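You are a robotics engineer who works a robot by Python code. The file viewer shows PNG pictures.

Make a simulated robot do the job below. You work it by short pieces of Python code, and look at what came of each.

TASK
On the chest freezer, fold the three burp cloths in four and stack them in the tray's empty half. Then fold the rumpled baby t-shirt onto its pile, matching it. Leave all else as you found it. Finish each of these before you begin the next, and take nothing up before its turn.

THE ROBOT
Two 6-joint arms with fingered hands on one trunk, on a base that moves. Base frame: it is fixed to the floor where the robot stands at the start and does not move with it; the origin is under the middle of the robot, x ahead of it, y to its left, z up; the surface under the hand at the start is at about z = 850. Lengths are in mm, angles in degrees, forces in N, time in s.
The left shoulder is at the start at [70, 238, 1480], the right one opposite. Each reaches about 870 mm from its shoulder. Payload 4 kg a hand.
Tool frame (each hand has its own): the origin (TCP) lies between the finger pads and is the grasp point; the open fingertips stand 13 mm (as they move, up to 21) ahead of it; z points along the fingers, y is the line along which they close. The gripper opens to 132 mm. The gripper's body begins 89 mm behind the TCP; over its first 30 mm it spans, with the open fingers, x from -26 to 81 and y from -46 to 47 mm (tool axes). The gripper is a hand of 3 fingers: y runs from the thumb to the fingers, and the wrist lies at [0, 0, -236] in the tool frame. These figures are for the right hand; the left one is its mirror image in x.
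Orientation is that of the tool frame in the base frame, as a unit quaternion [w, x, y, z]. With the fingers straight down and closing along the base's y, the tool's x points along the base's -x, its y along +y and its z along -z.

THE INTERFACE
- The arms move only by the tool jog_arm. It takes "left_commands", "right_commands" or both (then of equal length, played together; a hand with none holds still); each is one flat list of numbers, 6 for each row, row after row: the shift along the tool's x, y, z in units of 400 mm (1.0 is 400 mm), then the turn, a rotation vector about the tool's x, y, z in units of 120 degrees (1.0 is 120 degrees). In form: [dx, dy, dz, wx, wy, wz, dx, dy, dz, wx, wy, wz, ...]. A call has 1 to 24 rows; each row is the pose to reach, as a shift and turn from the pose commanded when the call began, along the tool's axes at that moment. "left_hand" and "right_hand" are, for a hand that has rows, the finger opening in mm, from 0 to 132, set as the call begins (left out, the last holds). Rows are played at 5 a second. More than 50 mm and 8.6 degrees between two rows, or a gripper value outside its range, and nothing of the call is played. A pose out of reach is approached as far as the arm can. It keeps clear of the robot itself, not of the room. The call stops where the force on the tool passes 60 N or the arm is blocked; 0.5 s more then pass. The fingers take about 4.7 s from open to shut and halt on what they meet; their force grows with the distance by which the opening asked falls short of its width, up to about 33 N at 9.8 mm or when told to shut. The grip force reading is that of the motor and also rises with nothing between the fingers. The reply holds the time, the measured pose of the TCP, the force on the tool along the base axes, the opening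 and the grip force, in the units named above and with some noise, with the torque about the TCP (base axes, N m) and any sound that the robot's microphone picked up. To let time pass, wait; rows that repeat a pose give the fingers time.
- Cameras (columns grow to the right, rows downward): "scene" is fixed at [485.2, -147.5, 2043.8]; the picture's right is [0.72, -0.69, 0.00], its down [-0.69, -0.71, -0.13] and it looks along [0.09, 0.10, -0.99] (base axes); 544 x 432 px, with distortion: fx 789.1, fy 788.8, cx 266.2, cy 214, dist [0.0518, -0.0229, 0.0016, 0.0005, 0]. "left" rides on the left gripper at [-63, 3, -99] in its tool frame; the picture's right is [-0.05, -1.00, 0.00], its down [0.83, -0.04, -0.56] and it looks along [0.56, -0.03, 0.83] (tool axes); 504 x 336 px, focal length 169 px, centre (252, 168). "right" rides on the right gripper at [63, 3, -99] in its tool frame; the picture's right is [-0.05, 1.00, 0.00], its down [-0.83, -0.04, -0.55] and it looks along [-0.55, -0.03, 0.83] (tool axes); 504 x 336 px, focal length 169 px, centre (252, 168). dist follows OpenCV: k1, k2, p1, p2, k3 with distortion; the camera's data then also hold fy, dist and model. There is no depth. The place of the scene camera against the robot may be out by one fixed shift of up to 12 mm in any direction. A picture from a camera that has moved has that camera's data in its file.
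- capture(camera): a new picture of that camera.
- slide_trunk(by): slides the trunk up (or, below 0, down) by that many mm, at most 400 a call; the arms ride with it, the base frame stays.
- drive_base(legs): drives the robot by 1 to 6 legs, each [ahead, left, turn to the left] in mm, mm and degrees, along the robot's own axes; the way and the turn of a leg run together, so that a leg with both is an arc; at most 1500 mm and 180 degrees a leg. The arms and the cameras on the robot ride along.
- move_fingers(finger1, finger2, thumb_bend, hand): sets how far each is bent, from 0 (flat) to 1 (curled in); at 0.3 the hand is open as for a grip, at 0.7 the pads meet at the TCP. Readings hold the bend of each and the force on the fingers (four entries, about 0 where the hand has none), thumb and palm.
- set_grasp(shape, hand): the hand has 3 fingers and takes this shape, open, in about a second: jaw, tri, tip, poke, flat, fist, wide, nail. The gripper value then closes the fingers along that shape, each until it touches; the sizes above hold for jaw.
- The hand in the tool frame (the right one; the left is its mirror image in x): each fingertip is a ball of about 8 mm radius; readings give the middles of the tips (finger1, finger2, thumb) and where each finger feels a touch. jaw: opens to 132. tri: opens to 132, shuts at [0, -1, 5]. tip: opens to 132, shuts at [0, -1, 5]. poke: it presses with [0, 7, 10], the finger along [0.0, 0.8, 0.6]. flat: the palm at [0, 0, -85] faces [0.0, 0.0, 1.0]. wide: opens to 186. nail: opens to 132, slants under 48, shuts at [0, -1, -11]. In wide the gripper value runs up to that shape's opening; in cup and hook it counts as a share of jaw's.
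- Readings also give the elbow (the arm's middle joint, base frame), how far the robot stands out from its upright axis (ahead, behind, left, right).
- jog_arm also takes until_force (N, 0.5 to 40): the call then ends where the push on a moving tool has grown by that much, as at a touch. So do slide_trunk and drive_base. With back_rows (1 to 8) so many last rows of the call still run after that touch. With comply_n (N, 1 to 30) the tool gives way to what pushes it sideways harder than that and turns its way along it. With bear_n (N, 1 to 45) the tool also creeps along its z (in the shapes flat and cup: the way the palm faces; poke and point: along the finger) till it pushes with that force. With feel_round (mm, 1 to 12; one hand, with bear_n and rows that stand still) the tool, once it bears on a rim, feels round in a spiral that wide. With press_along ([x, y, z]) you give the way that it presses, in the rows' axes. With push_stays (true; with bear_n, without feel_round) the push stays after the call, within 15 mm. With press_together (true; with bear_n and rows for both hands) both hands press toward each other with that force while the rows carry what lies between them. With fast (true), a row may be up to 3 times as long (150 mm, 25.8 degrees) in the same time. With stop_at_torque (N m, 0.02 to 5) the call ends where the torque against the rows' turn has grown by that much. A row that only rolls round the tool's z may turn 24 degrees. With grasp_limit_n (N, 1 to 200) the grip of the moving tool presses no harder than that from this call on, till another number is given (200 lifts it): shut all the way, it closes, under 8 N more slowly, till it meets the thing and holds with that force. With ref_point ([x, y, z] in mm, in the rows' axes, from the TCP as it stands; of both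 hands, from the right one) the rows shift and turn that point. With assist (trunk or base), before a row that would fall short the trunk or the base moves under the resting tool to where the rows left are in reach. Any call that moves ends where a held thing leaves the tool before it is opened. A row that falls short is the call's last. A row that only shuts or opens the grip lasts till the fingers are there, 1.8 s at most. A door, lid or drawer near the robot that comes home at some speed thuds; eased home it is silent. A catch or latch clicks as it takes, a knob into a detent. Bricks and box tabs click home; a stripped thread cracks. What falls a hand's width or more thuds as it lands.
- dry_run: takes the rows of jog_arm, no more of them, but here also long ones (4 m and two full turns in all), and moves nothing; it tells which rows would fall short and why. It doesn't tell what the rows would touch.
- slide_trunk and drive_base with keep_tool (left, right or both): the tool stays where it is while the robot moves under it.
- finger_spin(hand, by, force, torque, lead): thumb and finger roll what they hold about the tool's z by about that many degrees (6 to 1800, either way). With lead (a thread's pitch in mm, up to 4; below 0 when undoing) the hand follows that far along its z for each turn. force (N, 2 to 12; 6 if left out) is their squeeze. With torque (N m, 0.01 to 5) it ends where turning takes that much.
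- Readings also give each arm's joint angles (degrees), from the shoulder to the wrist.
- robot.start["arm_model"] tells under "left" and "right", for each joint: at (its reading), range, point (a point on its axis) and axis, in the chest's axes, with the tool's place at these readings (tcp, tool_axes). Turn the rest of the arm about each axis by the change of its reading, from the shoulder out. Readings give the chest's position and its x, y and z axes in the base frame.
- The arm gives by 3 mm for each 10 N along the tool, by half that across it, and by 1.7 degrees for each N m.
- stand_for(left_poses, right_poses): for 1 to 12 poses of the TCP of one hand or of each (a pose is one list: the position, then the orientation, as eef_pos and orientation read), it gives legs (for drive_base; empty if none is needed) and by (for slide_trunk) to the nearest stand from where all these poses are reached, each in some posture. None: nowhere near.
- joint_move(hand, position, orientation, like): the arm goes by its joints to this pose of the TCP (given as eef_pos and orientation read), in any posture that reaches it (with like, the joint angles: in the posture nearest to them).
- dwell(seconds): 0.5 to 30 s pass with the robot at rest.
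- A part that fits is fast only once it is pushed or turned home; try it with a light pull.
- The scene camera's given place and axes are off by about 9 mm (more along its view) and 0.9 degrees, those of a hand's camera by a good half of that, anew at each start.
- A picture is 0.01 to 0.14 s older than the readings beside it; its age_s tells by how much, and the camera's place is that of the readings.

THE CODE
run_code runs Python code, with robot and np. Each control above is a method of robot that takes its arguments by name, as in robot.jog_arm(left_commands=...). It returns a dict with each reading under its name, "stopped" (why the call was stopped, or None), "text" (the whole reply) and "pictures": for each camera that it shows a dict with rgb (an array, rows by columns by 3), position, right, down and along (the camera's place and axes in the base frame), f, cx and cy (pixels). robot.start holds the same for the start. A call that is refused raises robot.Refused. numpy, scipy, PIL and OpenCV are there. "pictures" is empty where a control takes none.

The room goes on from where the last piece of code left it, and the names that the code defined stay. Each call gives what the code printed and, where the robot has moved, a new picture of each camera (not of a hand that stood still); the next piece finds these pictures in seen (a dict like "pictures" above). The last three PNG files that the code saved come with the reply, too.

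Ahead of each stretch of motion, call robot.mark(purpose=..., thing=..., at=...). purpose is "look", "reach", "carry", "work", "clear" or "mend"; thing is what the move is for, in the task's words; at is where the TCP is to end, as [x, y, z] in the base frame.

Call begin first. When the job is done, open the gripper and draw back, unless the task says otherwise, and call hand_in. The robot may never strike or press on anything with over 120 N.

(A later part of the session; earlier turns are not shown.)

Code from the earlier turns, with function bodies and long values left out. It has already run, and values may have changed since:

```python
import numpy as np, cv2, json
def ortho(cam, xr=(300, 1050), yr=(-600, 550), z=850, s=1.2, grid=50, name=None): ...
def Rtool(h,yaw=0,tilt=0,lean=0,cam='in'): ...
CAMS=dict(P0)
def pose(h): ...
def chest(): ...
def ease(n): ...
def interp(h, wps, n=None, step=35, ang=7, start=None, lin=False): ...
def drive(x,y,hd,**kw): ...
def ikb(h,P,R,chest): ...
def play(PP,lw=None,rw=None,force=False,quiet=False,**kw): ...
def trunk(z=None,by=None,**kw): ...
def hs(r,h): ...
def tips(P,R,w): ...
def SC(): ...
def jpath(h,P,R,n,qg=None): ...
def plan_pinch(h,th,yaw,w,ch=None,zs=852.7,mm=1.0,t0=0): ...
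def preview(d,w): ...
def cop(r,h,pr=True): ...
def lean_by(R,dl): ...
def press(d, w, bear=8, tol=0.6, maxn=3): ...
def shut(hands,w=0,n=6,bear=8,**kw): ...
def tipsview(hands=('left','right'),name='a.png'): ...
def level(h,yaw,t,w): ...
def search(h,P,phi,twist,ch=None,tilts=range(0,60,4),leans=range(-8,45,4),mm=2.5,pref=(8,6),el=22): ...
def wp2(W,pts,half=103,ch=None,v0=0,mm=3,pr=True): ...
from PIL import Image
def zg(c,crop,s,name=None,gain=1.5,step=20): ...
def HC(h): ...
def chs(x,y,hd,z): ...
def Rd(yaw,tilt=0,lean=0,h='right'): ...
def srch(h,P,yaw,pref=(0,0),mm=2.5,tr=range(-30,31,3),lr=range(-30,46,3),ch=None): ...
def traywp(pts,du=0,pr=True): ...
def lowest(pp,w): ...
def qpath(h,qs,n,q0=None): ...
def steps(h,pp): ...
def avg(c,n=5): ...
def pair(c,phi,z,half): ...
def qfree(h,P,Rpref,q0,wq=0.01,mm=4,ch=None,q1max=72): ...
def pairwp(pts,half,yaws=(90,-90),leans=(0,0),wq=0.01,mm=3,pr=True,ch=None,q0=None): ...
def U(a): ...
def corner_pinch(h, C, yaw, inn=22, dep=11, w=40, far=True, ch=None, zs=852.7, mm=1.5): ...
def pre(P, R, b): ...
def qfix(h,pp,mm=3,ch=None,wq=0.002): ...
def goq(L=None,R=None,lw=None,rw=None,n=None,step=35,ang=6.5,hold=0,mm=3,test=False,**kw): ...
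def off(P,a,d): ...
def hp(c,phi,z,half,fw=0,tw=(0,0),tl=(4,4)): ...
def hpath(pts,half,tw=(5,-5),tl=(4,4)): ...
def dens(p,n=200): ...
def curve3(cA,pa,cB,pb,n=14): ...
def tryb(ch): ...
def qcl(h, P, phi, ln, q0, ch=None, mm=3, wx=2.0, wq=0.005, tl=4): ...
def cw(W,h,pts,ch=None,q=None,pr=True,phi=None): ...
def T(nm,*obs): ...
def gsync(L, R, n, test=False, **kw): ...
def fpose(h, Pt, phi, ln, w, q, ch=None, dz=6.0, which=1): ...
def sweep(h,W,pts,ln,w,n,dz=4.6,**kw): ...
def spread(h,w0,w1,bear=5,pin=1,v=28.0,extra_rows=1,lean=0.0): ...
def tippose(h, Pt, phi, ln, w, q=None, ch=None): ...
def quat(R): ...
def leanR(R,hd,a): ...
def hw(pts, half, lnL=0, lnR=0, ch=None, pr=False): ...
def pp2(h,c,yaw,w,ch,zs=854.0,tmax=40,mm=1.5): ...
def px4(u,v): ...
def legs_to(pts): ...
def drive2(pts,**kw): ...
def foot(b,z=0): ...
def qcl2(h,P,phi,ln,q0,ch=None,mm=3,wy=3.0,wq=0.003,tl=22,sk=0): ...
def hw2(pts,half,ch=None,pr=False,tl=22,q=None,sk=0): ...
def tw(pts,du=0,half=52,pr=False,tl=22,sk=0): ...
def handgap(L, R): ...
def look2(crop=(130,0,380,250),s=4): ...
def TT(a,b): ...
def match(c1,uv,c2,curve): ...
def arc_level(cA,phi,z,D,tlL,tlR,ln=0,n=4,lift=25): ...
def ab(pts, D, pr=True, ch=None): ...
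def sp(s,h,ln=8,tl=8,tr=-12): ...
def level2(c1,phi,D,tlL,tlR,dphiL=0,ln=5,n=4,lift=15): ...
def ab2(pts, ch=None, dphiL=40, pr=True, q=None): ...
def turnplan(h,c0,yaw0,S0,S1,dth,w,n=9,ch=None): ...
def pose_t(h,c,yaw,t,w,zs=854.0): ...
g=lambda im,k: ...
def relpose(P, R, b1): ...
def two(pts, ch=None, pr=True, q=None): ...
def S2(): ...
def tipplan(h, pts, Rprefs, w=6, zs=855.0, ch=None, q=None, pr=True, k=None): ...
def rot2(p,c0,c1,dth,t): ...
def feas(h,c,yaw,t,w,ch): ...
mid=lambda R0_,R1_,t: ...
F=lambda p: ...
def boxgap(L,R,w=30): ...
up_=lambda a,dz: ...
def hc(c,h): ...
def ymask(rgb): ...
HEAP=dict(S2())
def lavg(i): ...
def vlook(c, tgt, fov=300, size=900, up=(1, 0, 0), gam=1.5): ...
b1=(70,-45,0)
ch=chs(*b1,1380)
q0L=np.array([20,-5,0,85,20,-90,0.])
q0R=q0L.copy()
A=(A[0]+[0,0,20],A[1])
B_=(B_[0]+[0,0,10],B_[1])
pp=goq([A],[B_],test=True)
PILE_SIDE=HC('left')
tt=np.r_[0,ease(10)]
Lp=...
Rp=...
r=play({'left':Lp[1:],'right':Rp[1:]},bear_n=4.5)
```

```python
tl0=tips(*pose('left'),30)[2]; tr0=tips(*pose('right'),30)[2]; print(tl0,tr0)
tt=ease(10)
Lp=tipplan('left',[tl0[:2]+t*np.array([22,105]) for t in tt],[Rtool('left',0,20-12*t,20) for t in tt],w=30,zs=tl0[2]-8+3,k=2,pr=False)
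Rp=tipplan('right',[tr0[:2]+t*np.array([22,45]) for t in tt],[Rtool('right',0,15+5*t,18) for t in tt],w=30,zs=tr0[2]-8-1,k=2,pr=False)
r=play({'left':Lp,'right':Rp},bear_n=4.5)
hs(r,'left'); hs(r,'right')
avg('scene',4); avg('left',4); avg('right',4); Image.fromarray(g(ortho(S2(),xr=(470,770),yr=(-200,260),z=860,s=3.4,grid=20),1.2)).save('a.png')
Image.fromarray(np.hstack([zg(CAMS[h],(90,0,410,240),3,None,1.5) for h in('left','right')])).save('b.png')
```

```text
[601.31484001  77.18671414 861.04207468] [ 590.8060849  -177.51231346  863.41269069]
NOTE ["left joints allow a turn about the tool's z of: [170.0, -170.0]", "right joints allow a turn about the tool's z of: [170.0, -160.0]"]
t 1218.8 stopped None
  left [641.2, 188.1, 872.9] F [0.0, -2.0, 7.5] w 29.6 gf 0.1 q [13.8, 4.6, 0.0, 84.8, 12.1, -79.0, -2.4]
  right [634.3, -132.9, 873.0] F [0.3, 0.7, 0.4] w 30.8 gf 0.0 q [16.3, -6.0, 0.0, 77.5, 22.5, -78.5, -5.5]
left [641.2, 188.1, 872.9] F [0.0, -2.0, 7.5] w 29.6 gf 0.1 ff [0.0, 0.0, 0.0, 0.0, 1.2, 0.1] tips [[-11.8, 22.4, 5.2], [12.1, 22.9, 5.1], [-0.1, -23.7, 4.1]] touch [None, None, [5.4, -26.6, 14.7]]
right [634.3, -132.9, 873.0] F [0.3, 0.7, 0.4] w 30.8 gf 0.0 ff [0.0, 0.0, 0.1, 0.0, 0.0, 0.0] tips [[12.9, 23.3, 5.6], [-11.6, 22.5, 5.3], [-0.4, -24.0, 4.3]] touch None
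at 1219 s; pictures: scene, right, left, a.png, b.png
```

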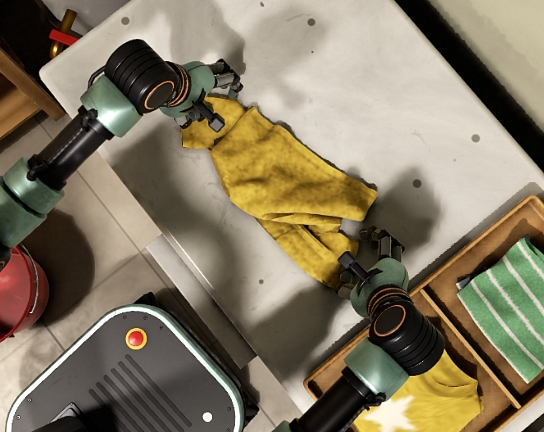

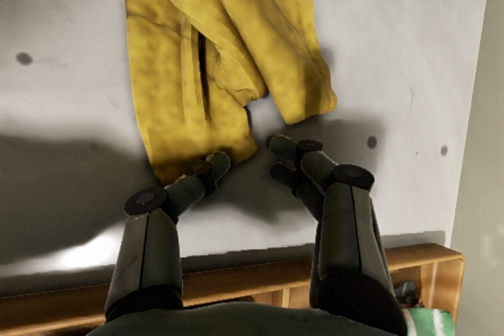

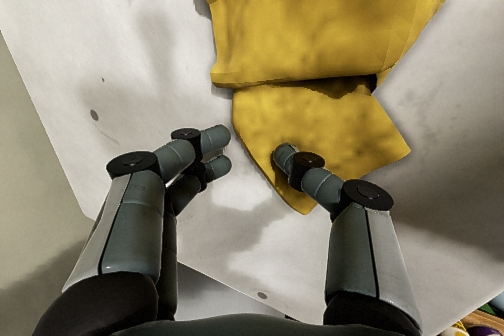

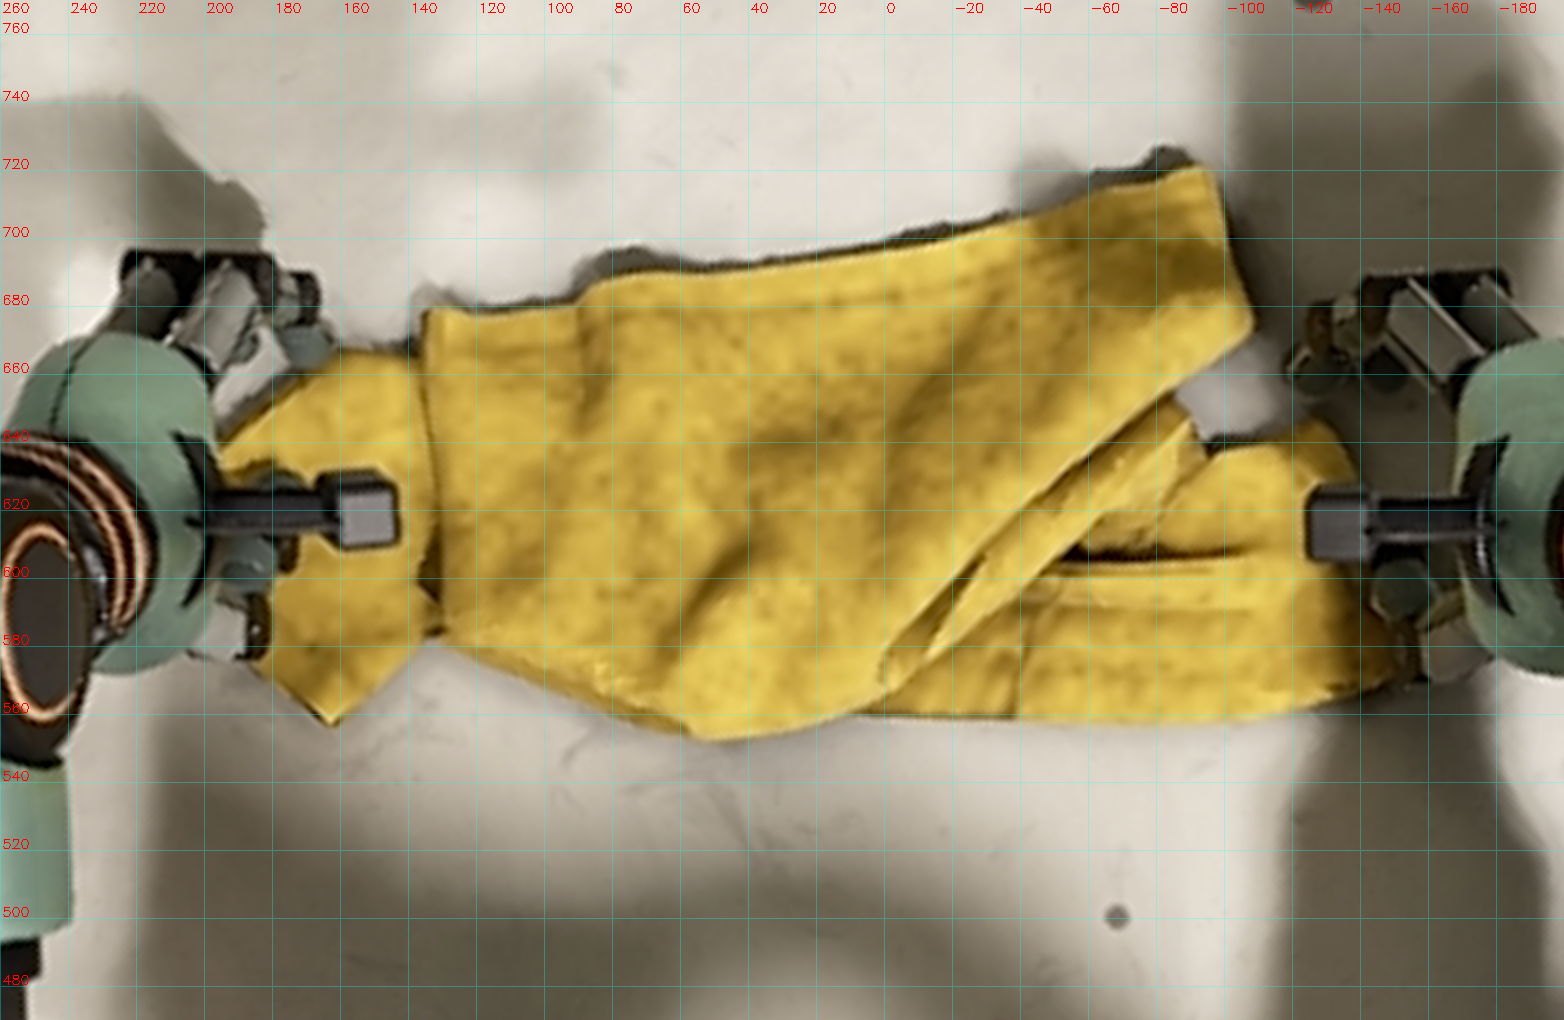

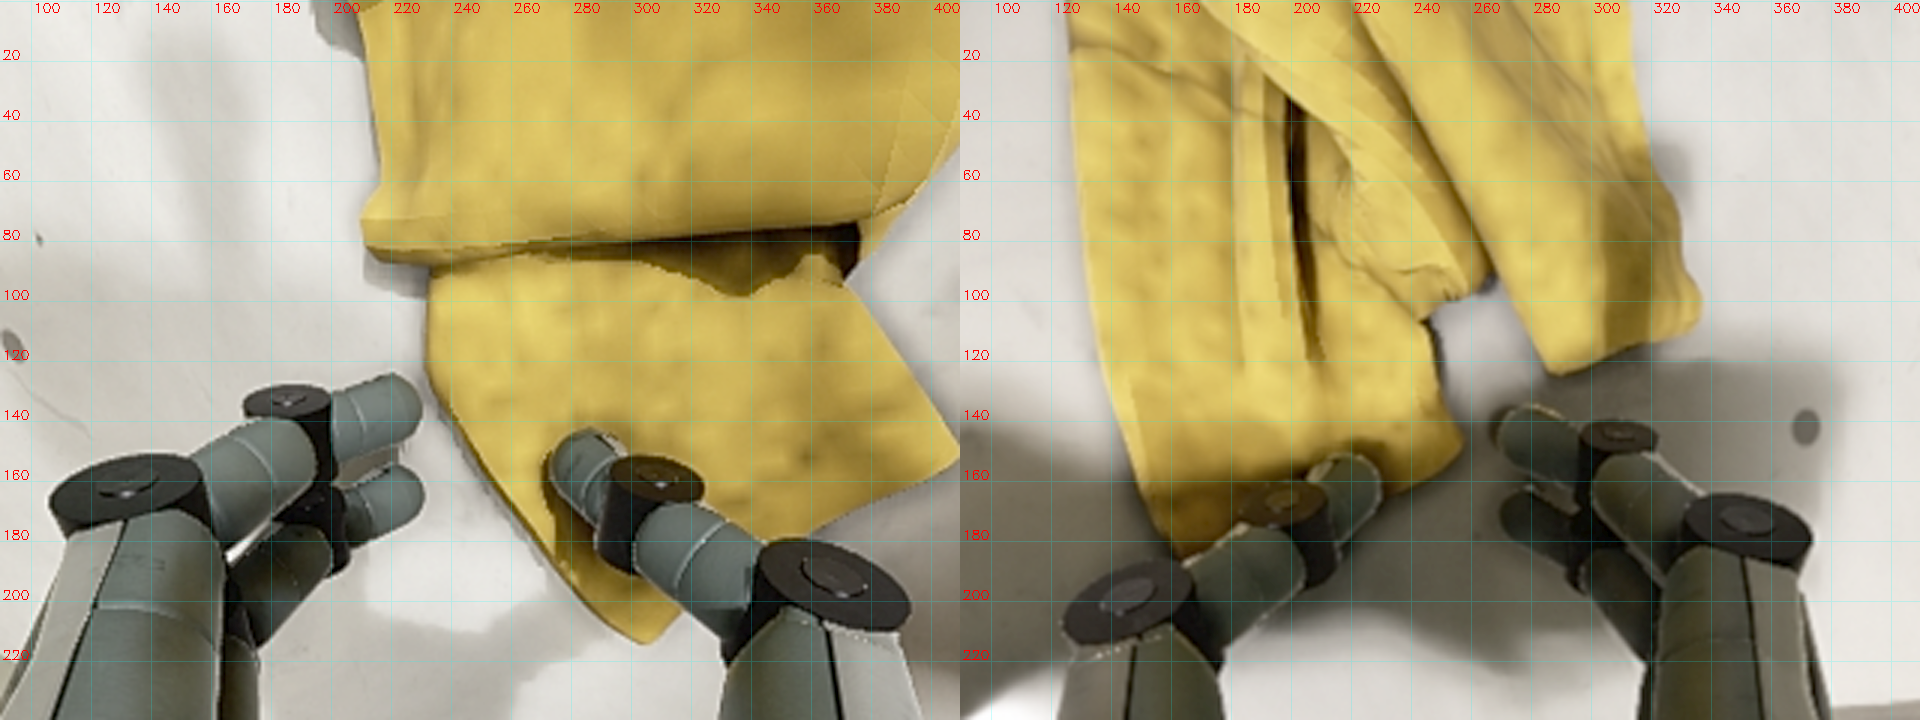

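```python
Image.fromarray(np.hstack([g(ortho(HC('left'),xr=(530,720),yr=(90,260),z=857,s=5,grid=10),1.3),g(ortho(HC('right'),xr=(530,720),yr=(-190,-20),z=857,s=5,grid=10),1.5)])).save('a.png')
for b in [(64.3,-48.4,0.1),(64,-25,0),(64,-48,6),(75,-25,5)]:
    ch=chs(*b,1380); o=[]
    for h,c,yaw in (('left',(628,170),35),('right',(590,-102),0)):
        a=pp2(h,c,yaw,36,ch); o.append(None if a is None else (a[2],ikb(h,a[0],a[1],ch)[1].round().astype(int).tolist()))
    print(b,o)
```

```text
(64.3, -48.4, 0.1) [(0, [28, -2, 0, 66, -2, -94, 36]), (32, [16, -8, 0, 77, 25, -87, 0])]
(64, -25, 0) [(0, [28, -5, 0, 65, -4, -94, 37]), (26, [17, -8, 0, 78, 19, -90, 2])]
(64, -48, 6) [(0, [33, -9, 0, 56, -7, -91, 34]), (20, [14, -7, 0, 83, 12, -92, 8])]
(75, -25, 5) [(0, [30, -11, 0, 62, -9, -92, 35]), (16, [13, -8, 0, 85, 8, -94, 7])]
at 1219 s; pictures: a.png
```

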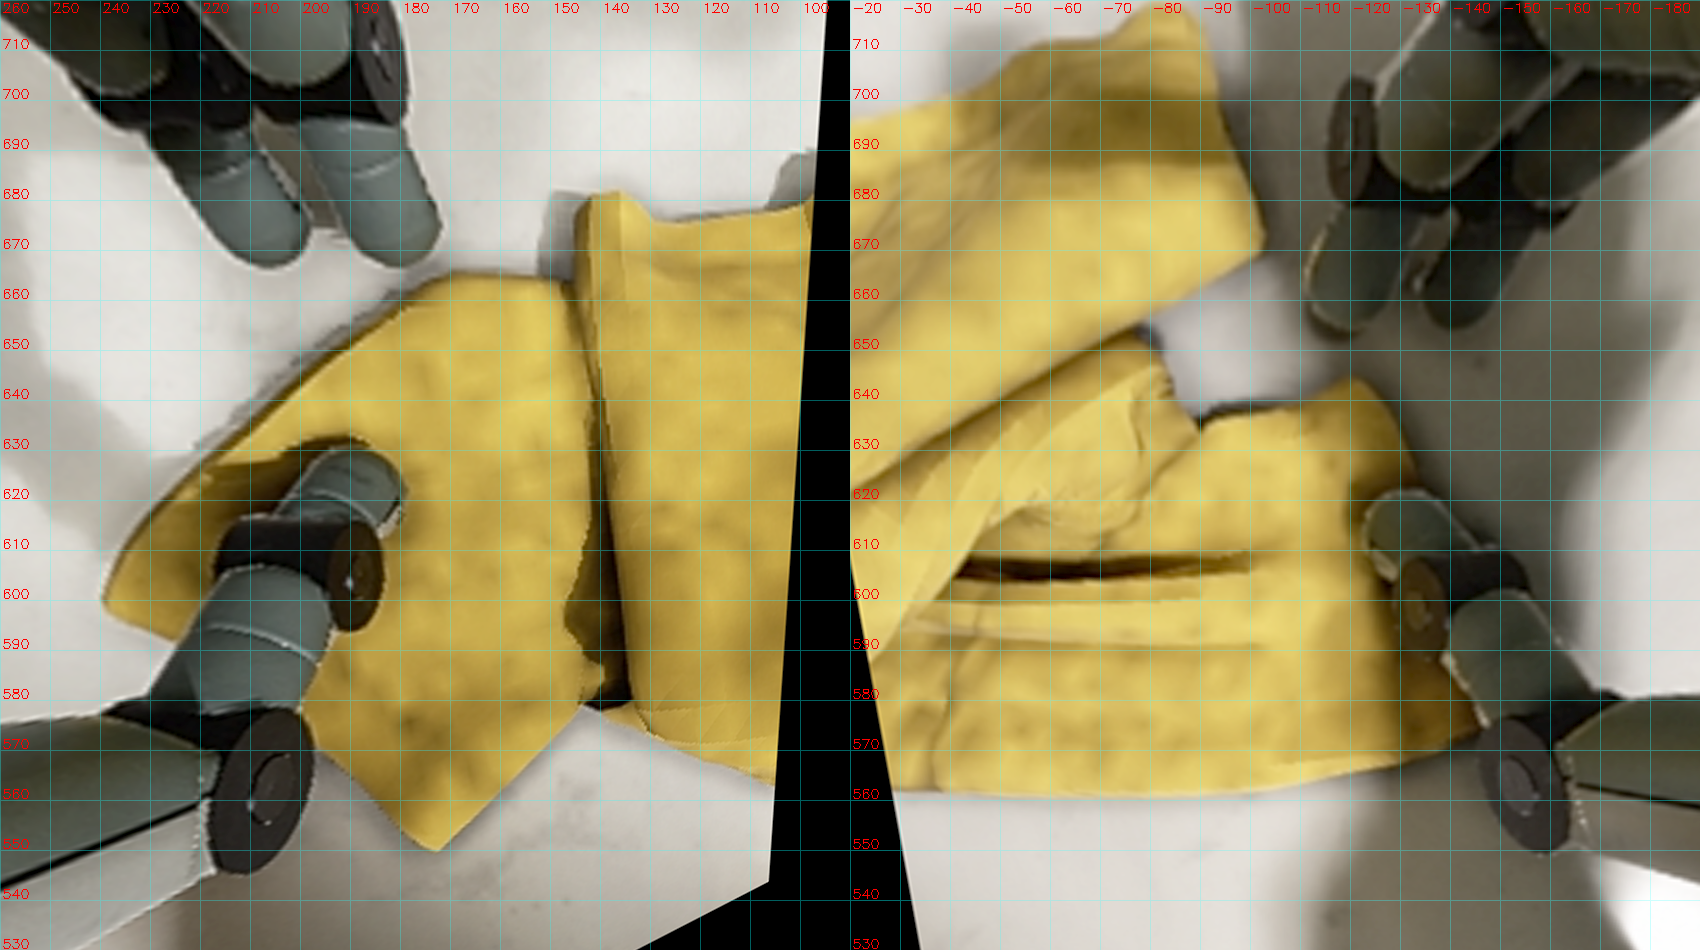

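```python
b1=(92,-25,4); ch=chs(*b1,1380); W=36
cL=np.array([621,176.]); cR=np.array([593,-98.])
PL,RL,t1=pp2('left',cL,36,W,ch,zs=855); PR,RR,t2=pp2('right',cR,0,W,ch,zs=855); print(t1,t2)
A=relpose(PL+[0,0,35],RL,b1); B_=relpose(PR+[0,0,35],RR,b1)
robot.mark(purpose='reach',thing='baby t-shirt: top edges of its sleeves',at=PL.round().tolist())
pl,pr_=pose('left'),pose('right')
r=goq([up_(pl,18),A],[up_(pr_,18),B_],lw=W,rw=W,step=18)
r=drive(*b1)
avg('left',4); avg('right',4)
Image.fromarray(np.hstack([g(ortho(HC('left'),xr=(530,720),yr=(90,260),z=857,s=5,grid=10),1.3),g(ortho(HC('right'),xr=(530,720),yr=(-190,-20),z=857,s=5,grid=10),1.5)])).save('a.png')
```

```text
2 22
left dev max 2 end 2 (np.float64(18.1), np.float64(7.0))
right dev max 1 end 1 (np.float64(18.4), np.float64(2.9))
NOTE ["left joints allow a turn about the tool's z of: [200.0, -130.0]", "right joints allow a turn about the tool's z of: [160.0, -180.0]"]
t 1220.9 stopped None
  left [604.5, 116.3, 900.3] F [0.6, -0.1, 0.3] w 36.7 gf 0.1 q [22.6, -8.1, 0.0, 79.8, -4.0, -102.5, 34.2]
  right [558.6, -157.3, 905.0] F [0.4, 0.7, -1.2] w 37.0 gf 0.1 q [9.8, -6.8, 0.0, 95.0, 16.4, -98.8, 7.5]
t 1222.4 stopped None
  left [621.9, 177.7, 899.9] F [0.2, 0.4, 0.9] w 36.7 gf 0.1 q [22.6, -8.1, 0.0, 79.9, -4.3, -102.5, 34.1]
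  right [594.6, -99.2, 904.4] F [0.6, 0.8, -0.8] w 37.0 gf 0.1 q [9.9, -6.8, 0.0, 94.9, 16.4, -98.8, 7.4]
[95.7, -31.0, 4.2] [102.6, -25.9, 1379.6]
at 1222 s; pictures: scene, right, left, a.png
```

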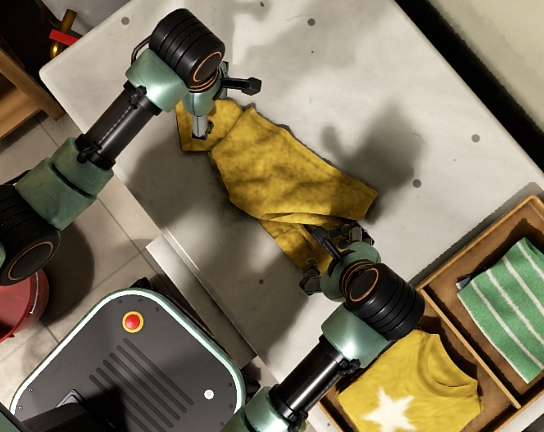

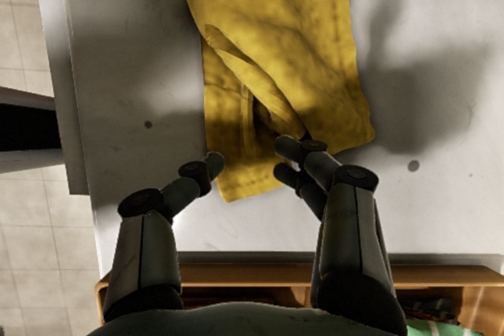

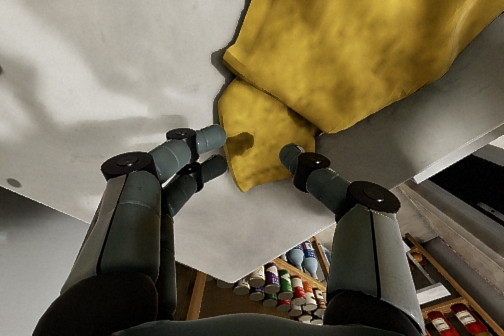

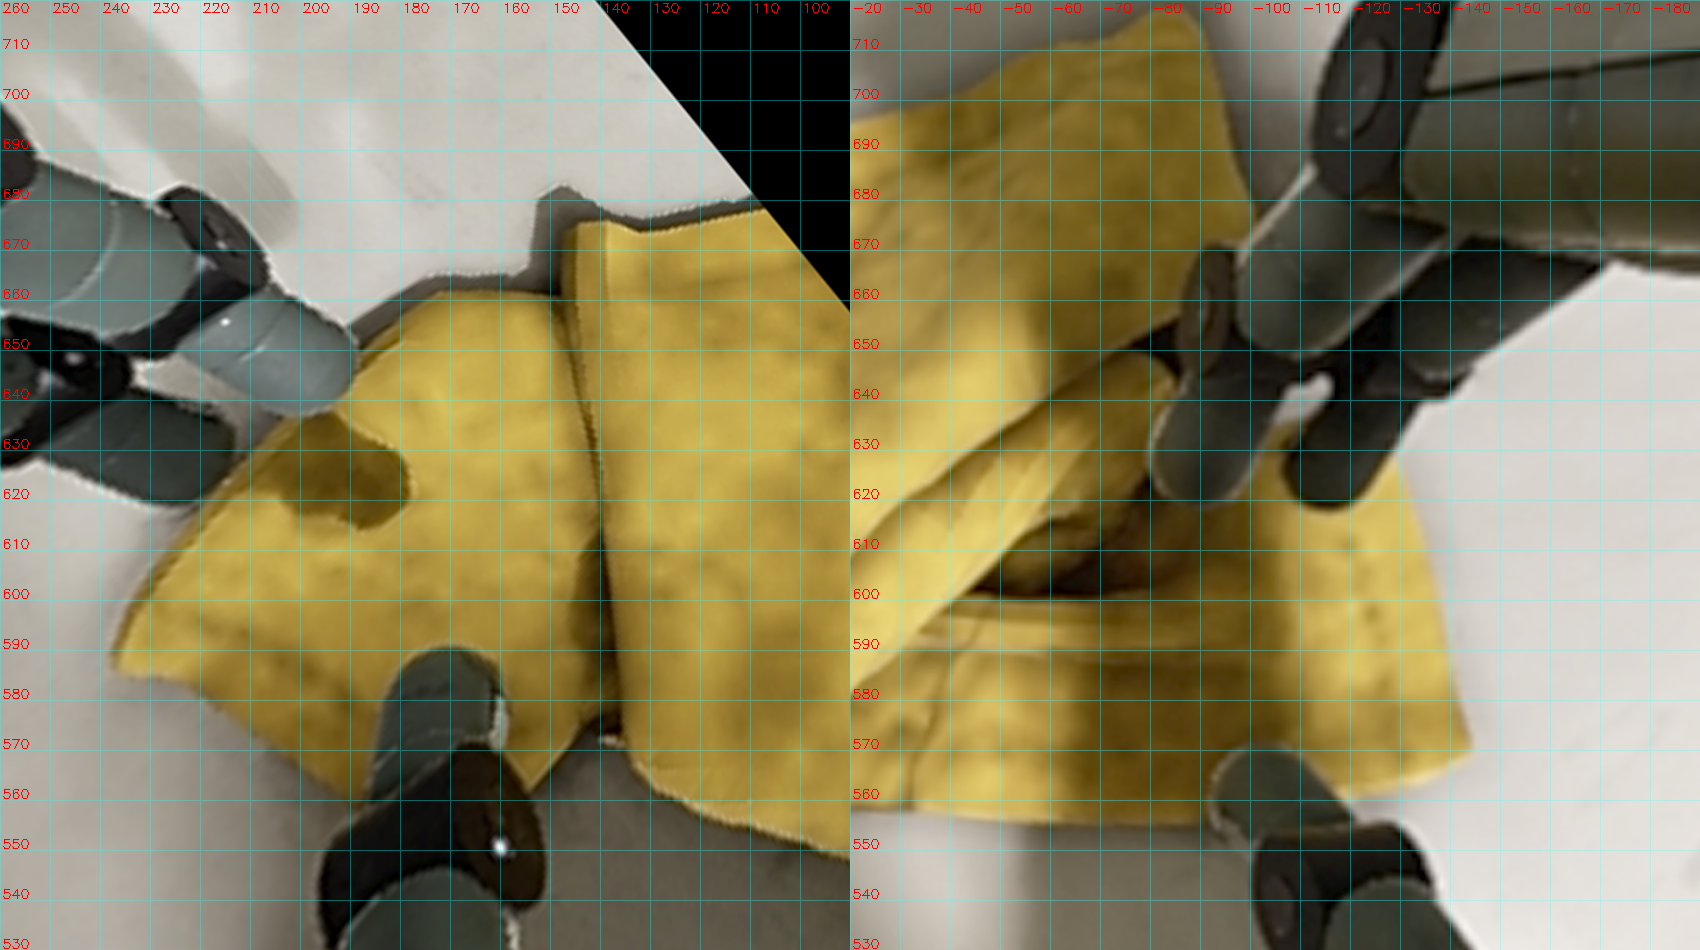

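```python
ch=chest()
PL,RL,t1=pp2('left',(615,175),38,W,ch,zs=855); PR,RR,t2=pp2('right',(589.5,-98),0,W,ch,zs=855); print(t1,t2)
r=goq([(PL+[0,0,10],RL)],[(PR+[0,0,10],RR)],n=3,quiet=True)
ys=press({'left':(PL,RL),'right':(PR,RR)},W,bear=8)
look2((130,40,380,240),4); Image.open('a.png').save('b.png')
robot.mark(purpose='work',thing='baby t-shirt: pinch its sleeves',at=PL.round().tolist())
r=shut(['left','right'],18,5,bear=8,grasp_limit_n=20)
look2((130,40,380,240),4)
```

```text
6 22
left dev max 2 end 2 (np.float64(9.0), np.float64(1.9))
   left cop -5.2 Fz -9.0 z 866.0 lean 0.7 w 35.0 ff [0.0, 0.0, 0.1, 0.0, 0.1, 0.0]
   right cop 15.7 Fz -10.6 z 868.2 lean 4.4 w 35.1 ff [0.0, 0.4, 0.0, 0.1, 1.7, 0.0]
[] 1229.0
left [615.7, 173.8, 864.3] F [0.0, 0.4, 8.7] w 10.8 gf 0.7 ff [0.0, 0.0, 0.1, 0.0, 0.0, 0.0] tips [[-12.1, 13.2, 5.0], [12.0, 11.5, 2.5], [0.3, -10.5, 3.1]] touch None
right [591.3, -95.0, 866.6] F [-0.2, 0.3, 8.2] w 13.1 gf 0.7 ff [0.0, 0.0, 0.0, 0.0, 0.0, 0.1] tips [[11.4, 13.9, 5.2], [-12.4, 11.1, 2.1], [0.0, -12.0, 3.2]] touch None
at 1229 s; pictures: scene, right, left, b.png, a.png
```

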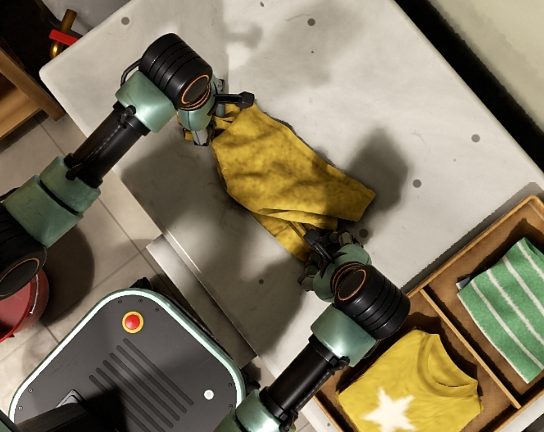

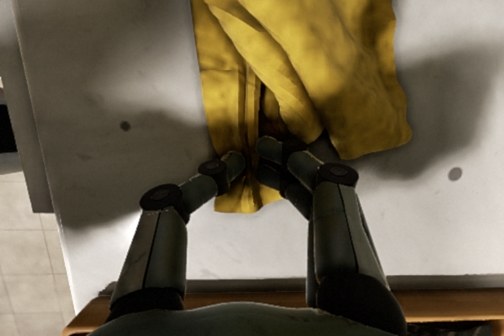

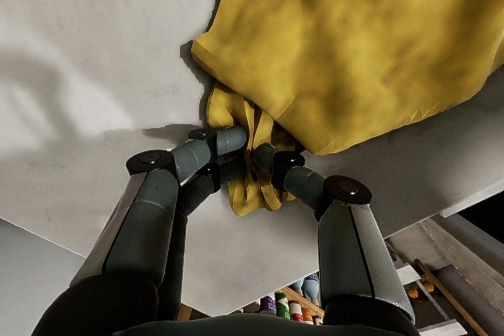

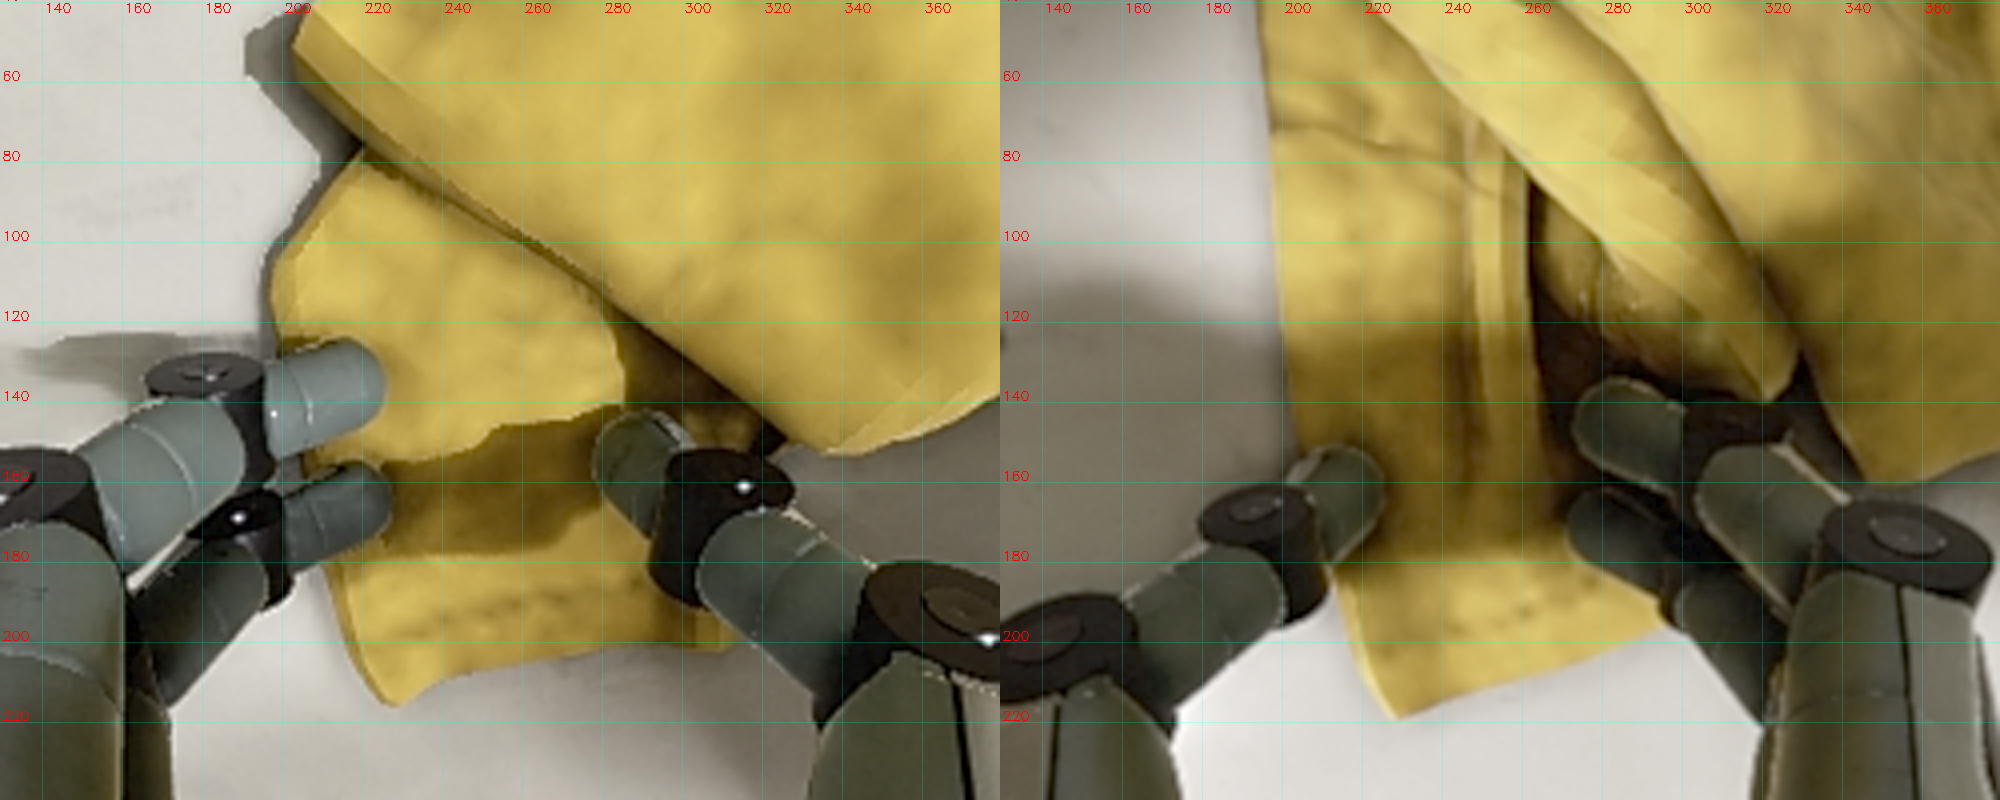

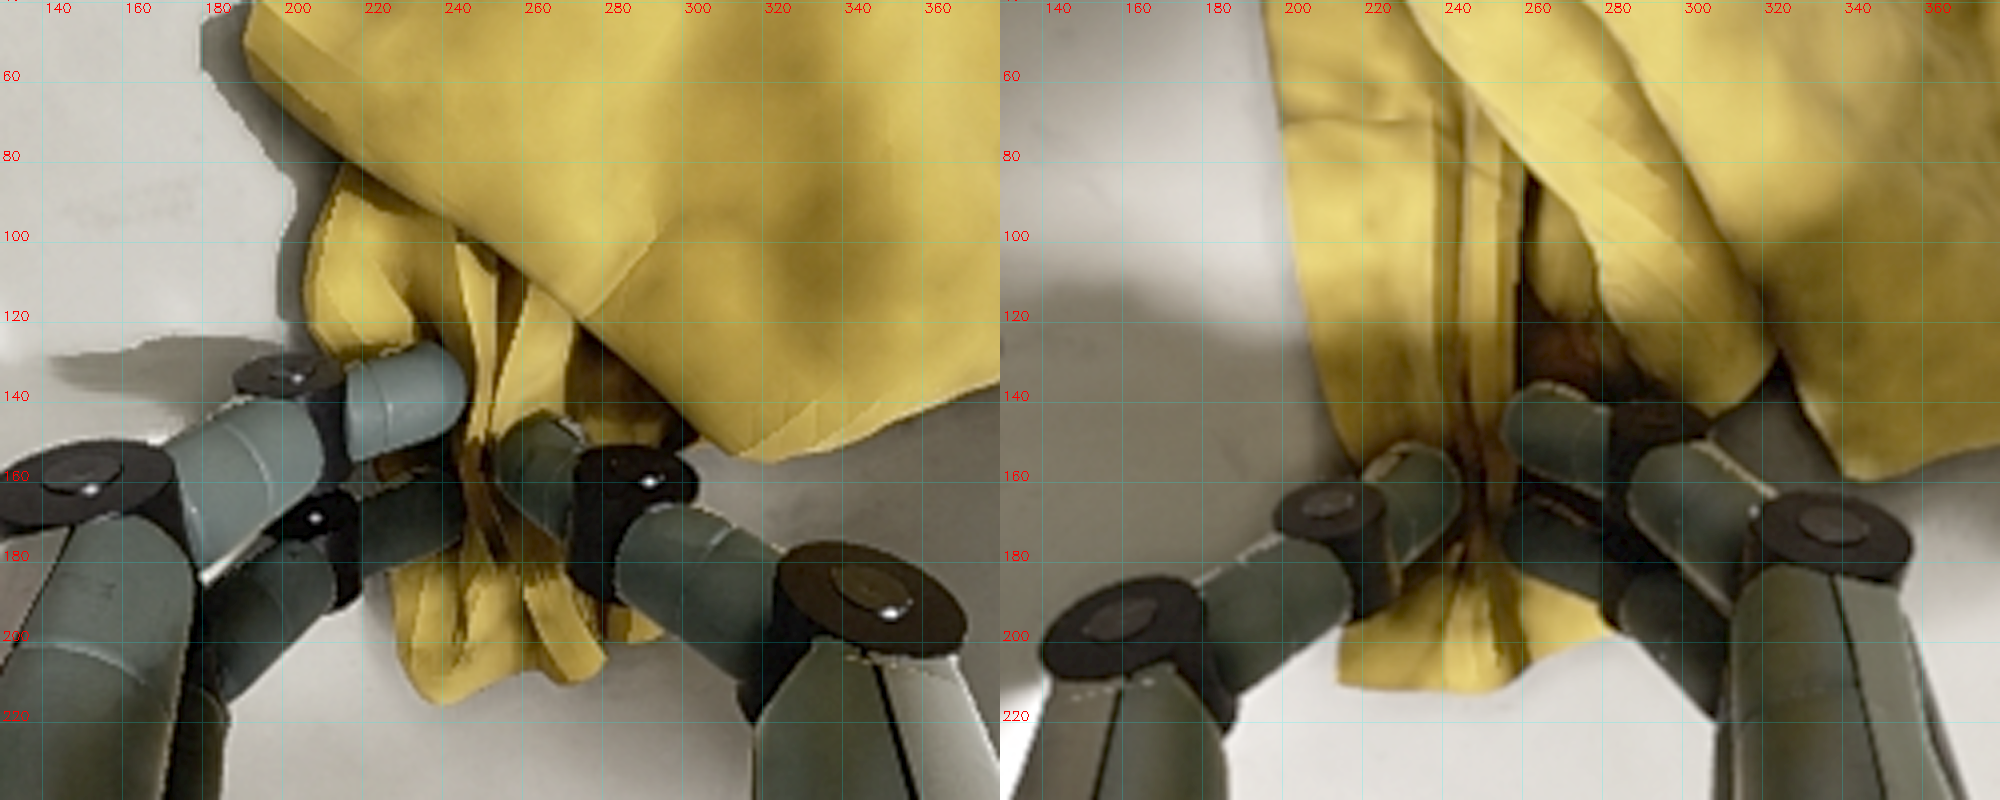

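```python
r=shut(['left','right'],0,4,bear=8,grasp_limit_n=20)
PL,RL=pose('left'); PR,RR=pose('right'); c=(PL+PR)/2; D=np.linalg.norm(PL-PR); print(c,D)
robot.mark(purpose='carry',thing='baby t-shirt: lift it by the sleeves',at=[680.,45.,1230.])
L=[(PL+[0,0,14],RL),(np.array([635,182,965.]),Rtool('left',18,14,8))]
R=[(PR+[0,0,14],RR),(np.array([622,-92,965.]),Rtool('right',0,24,10))]
r=gsync(L,R,8); hs(r,'left'); hs(r,'right')
look2((100,0,420,300),3)
avg('scene',4); Image.fromarray(g(ortho(S2(),xr=(470,770),yr=(-200,260),z=880,s=3.4,grid=20),1.2)).save('b.png')
```

```text
[] 1230.3
left [616.1, 173.7, 863.4] F [0.6, 0.7, 7.7] w 7.4 gf 19.9 ff [0.0, 0.0, 0.0, 0.1, 0.0, 0.0] tips [[-12.6, 8.3, 4.2], [11.9, 8.3, 1.6], [0.3, -6.0, 1.2]] touch None
right [592.5, -94.4, 866.0] F [2.2, -0.1, 8.6] w 9.3 gf 20.0 ff [0.0, 0.5, 0.0, 0.1, 0.1, 0.0] tips [[11.8, 7.1, 2.5], [-12.1, 8.4, 2.1], [0.0, -5.9, 1.4]] touch [None, [-16.1, 5.7, 10.5], None]
[604.3   39.65 864.7 ] 269.1492708516967
dist [269, 269, 269, 270, 271, 272, 273, 274] (np.float64(16.1), np.float64(4.1)) (np.float64(16.2), np.float64(1.8)) low 857 858
NOTE ["left joints allow a turn about the tool's z of: [180.0, -150.0]", "right joints allow a turn about the tool's z of: [160.0, -180.0]"]
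t 1232.4 stopped None
  left [634.1, 182.8, 960.8] F [0.3, 0.3, 0.3] w 3.4 gf 20.6 q [19.0, -3.0, 0.0, 95.2, 9.0, -102.8, 16.5]
  right [621.3, -91.7, 959.7] F [0.3, 0.7, -1.1] w 4.6 gf 19.9 q [13.7, -7.1, 0.0, 99.1, 18.3, -101.5, 8.4]
left [634.1, 182.8, 960.8] F [0.3, 0.3, 0.3] w 3.4 gf 20.6 ff [0.1, 0.0, 0.0, 0.0, 0.0, 0.0] tips [[-12.4, 8.1, 3.5], [11.9, 7.1, 3.0], [0.0, -6.2, 1.3]] touch None
right [621.3, -91.7, 959.7] F [0.3, 0.7, -1.1] w 4.6 gf 19.9 ff [0.1, 0.0, 0.0, 0.1, 0.0, 0.0] tips [[12.6, 7.1, 4.3], [-11.5, 8.6, 3.7], [0.7, -6.4, 1.9]] touch None
at 1233 s; pictures: scene, right, left, a.png, b.png
```

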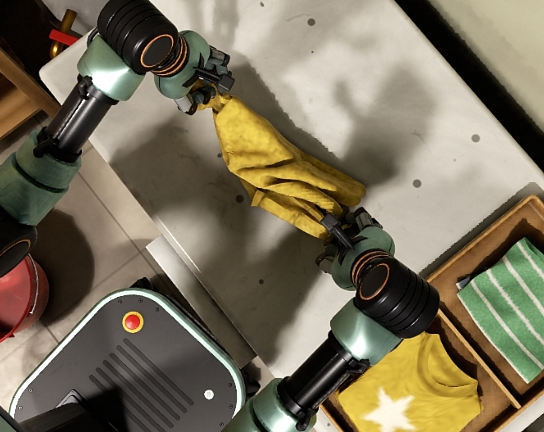

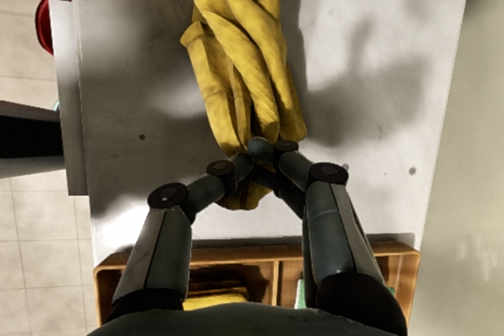

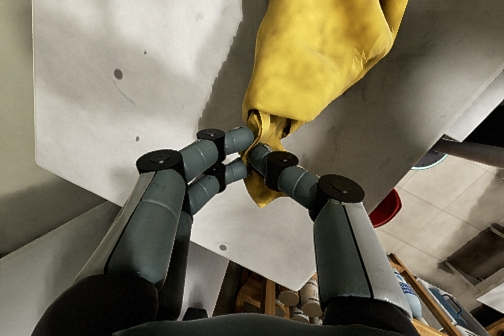

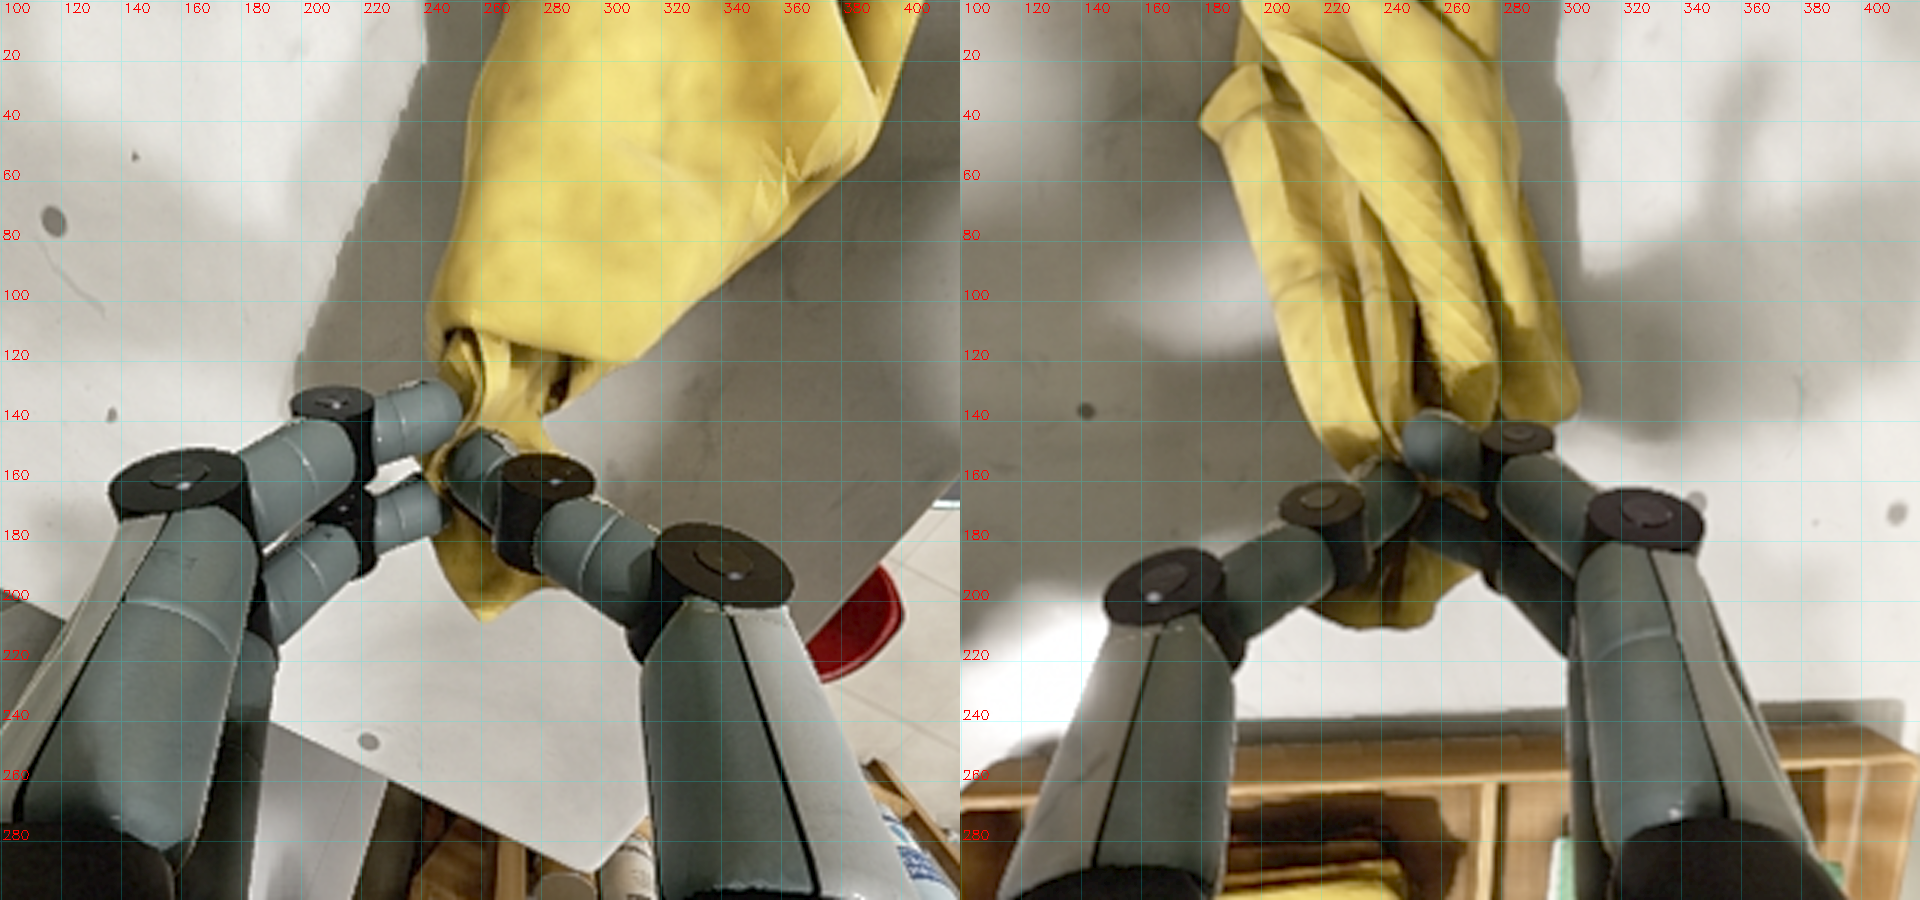

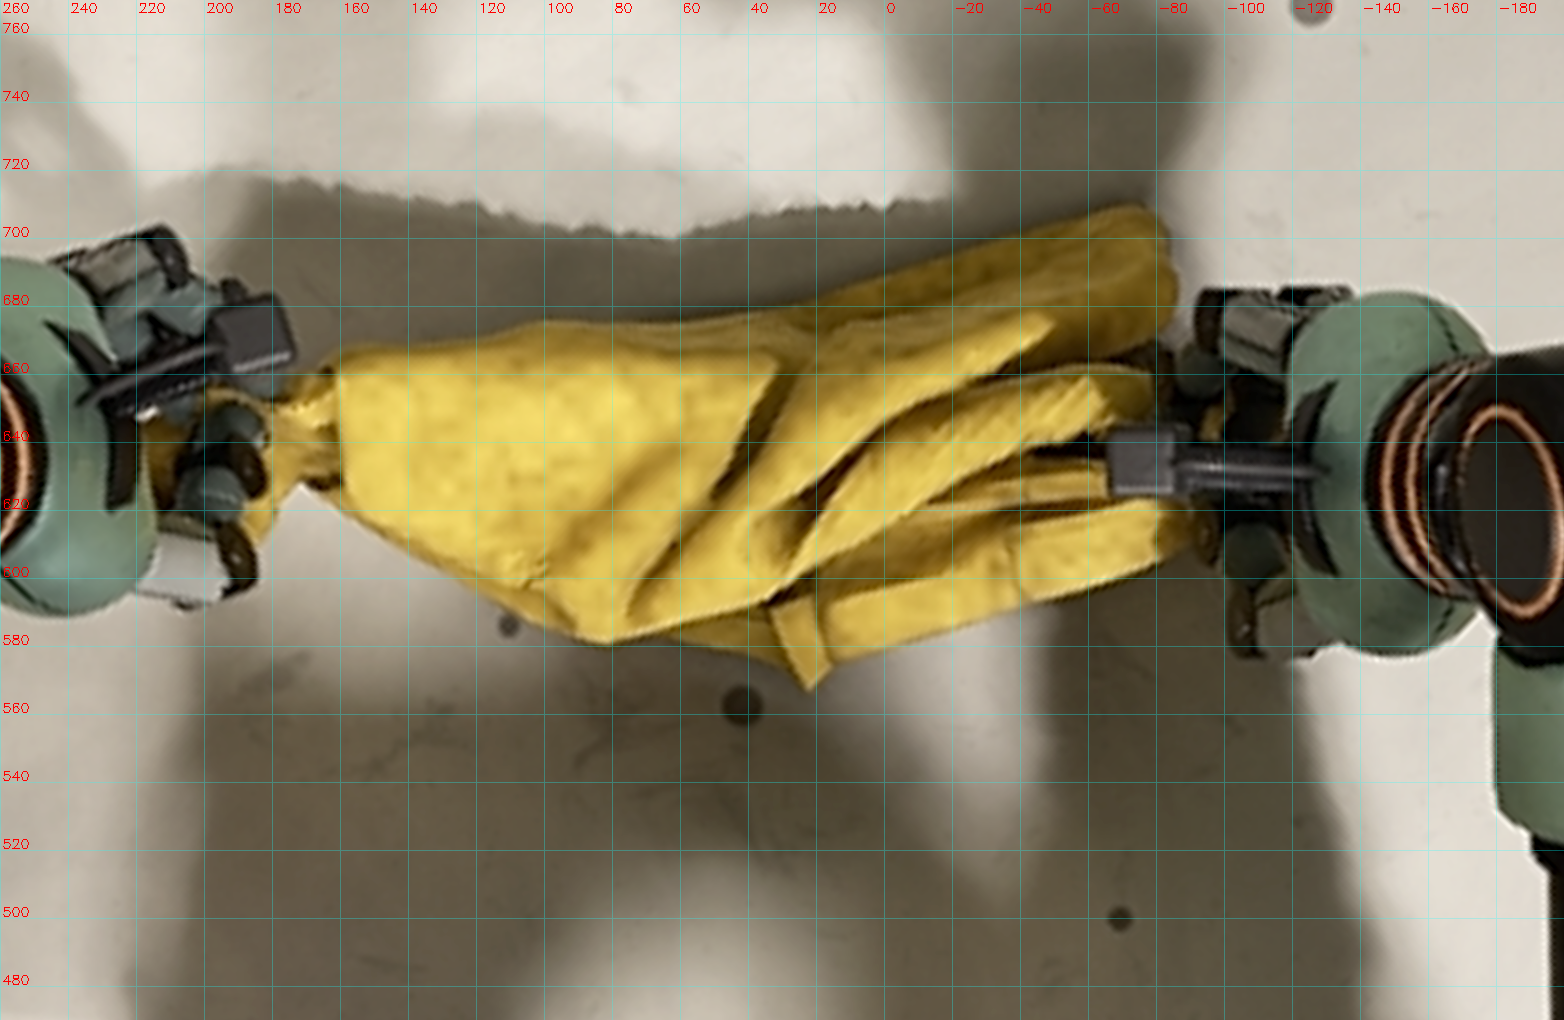

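```python
trunk(1490)
L,R=two([((680,48),2,1150,290,28,16,20),((715,50),2,1215,300,42,16,18)])
r=gsync(L,R,10); hs(r,'left'); hs(r,'right')
look2((100,0,420,300),3)
avg('scene',4); Image.fromarray(zg(CAMS['scene'],(180,0,460,250),6,None,1.3,20)).save('b.png')
```

```text
chest [100.8, -27.3, 1489.4] None
[ 675.  193. 1150.] [20, 2, 0, 103, 19, -96, 0] [ 0.45 -0.27 -0.85] | [ 685.  -97. 1150.] [18, -7, 0, 104, 16, -95, 2] [ 0.42  0.41 -0.81]
[ 710.  200. 1215.] [22, 3, 0, 108, 21, -88, -1] [ 0.64 -0.28 -0.71] | [ 720. -100. 1215.] [21, -7, 0, 109, 15, -90, -1] [ 0.59  0.4  -0.7 ]
dist [276, 278, 281, 284, 288, 291, 294, 297, 299, 300] (np.float64(20.5), np.float64(5.5)) (np.float64(21.9), np.float64(4.0)) low 1064 1061
NOTE ["left joints allow a turn about the tool's z of: [170.0, -170.0]", "right joints allow a turn about the tool's z of: [170.0, -170.0]"]
t 1237.8 stopped None
  left [710.1, 200.7, 1215.9] F [0.1, -0.9, 0.2] w 3.2 gf 19.7 q [21.6, 4.2, 0.0, 109.1, 21.3, -88.6, -0.5]
  right [720.2, -99.2, 1216.8] F [-0.3, 0.9, -0.7] w 4.6 gf 19.8 q [20.7, -7.8, 0.0, 109.7, 14.9, -90.4, -1.1]
left [710.1, 200.7, 1215.9] F [0.1, -0.9, 0.2] w 3.2 gf 19.7 ff [0.0, 0.1, 0.1, 0.0, 0.0, 0.1] tips [[-12.4, 8.5, 4.0], [11.9, 7.1, 3.0], [-0.6, -4.8, 2.1]] touch None
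right [720.2, -99.2, 1216.8] F [-0.3, 0.9, -0.7] w 4.6 gf 19.8 ff [0.1, 0.1, 0.0, 0.0, 0.0, 0.0] tips [[12.6, 7.1, 4.3], [-11.5, 8.6, 3.7], [0.0, -5.0, 2.3]] touch None
at 1239 s; pictures: scene, right, left, a.png, b.png
```

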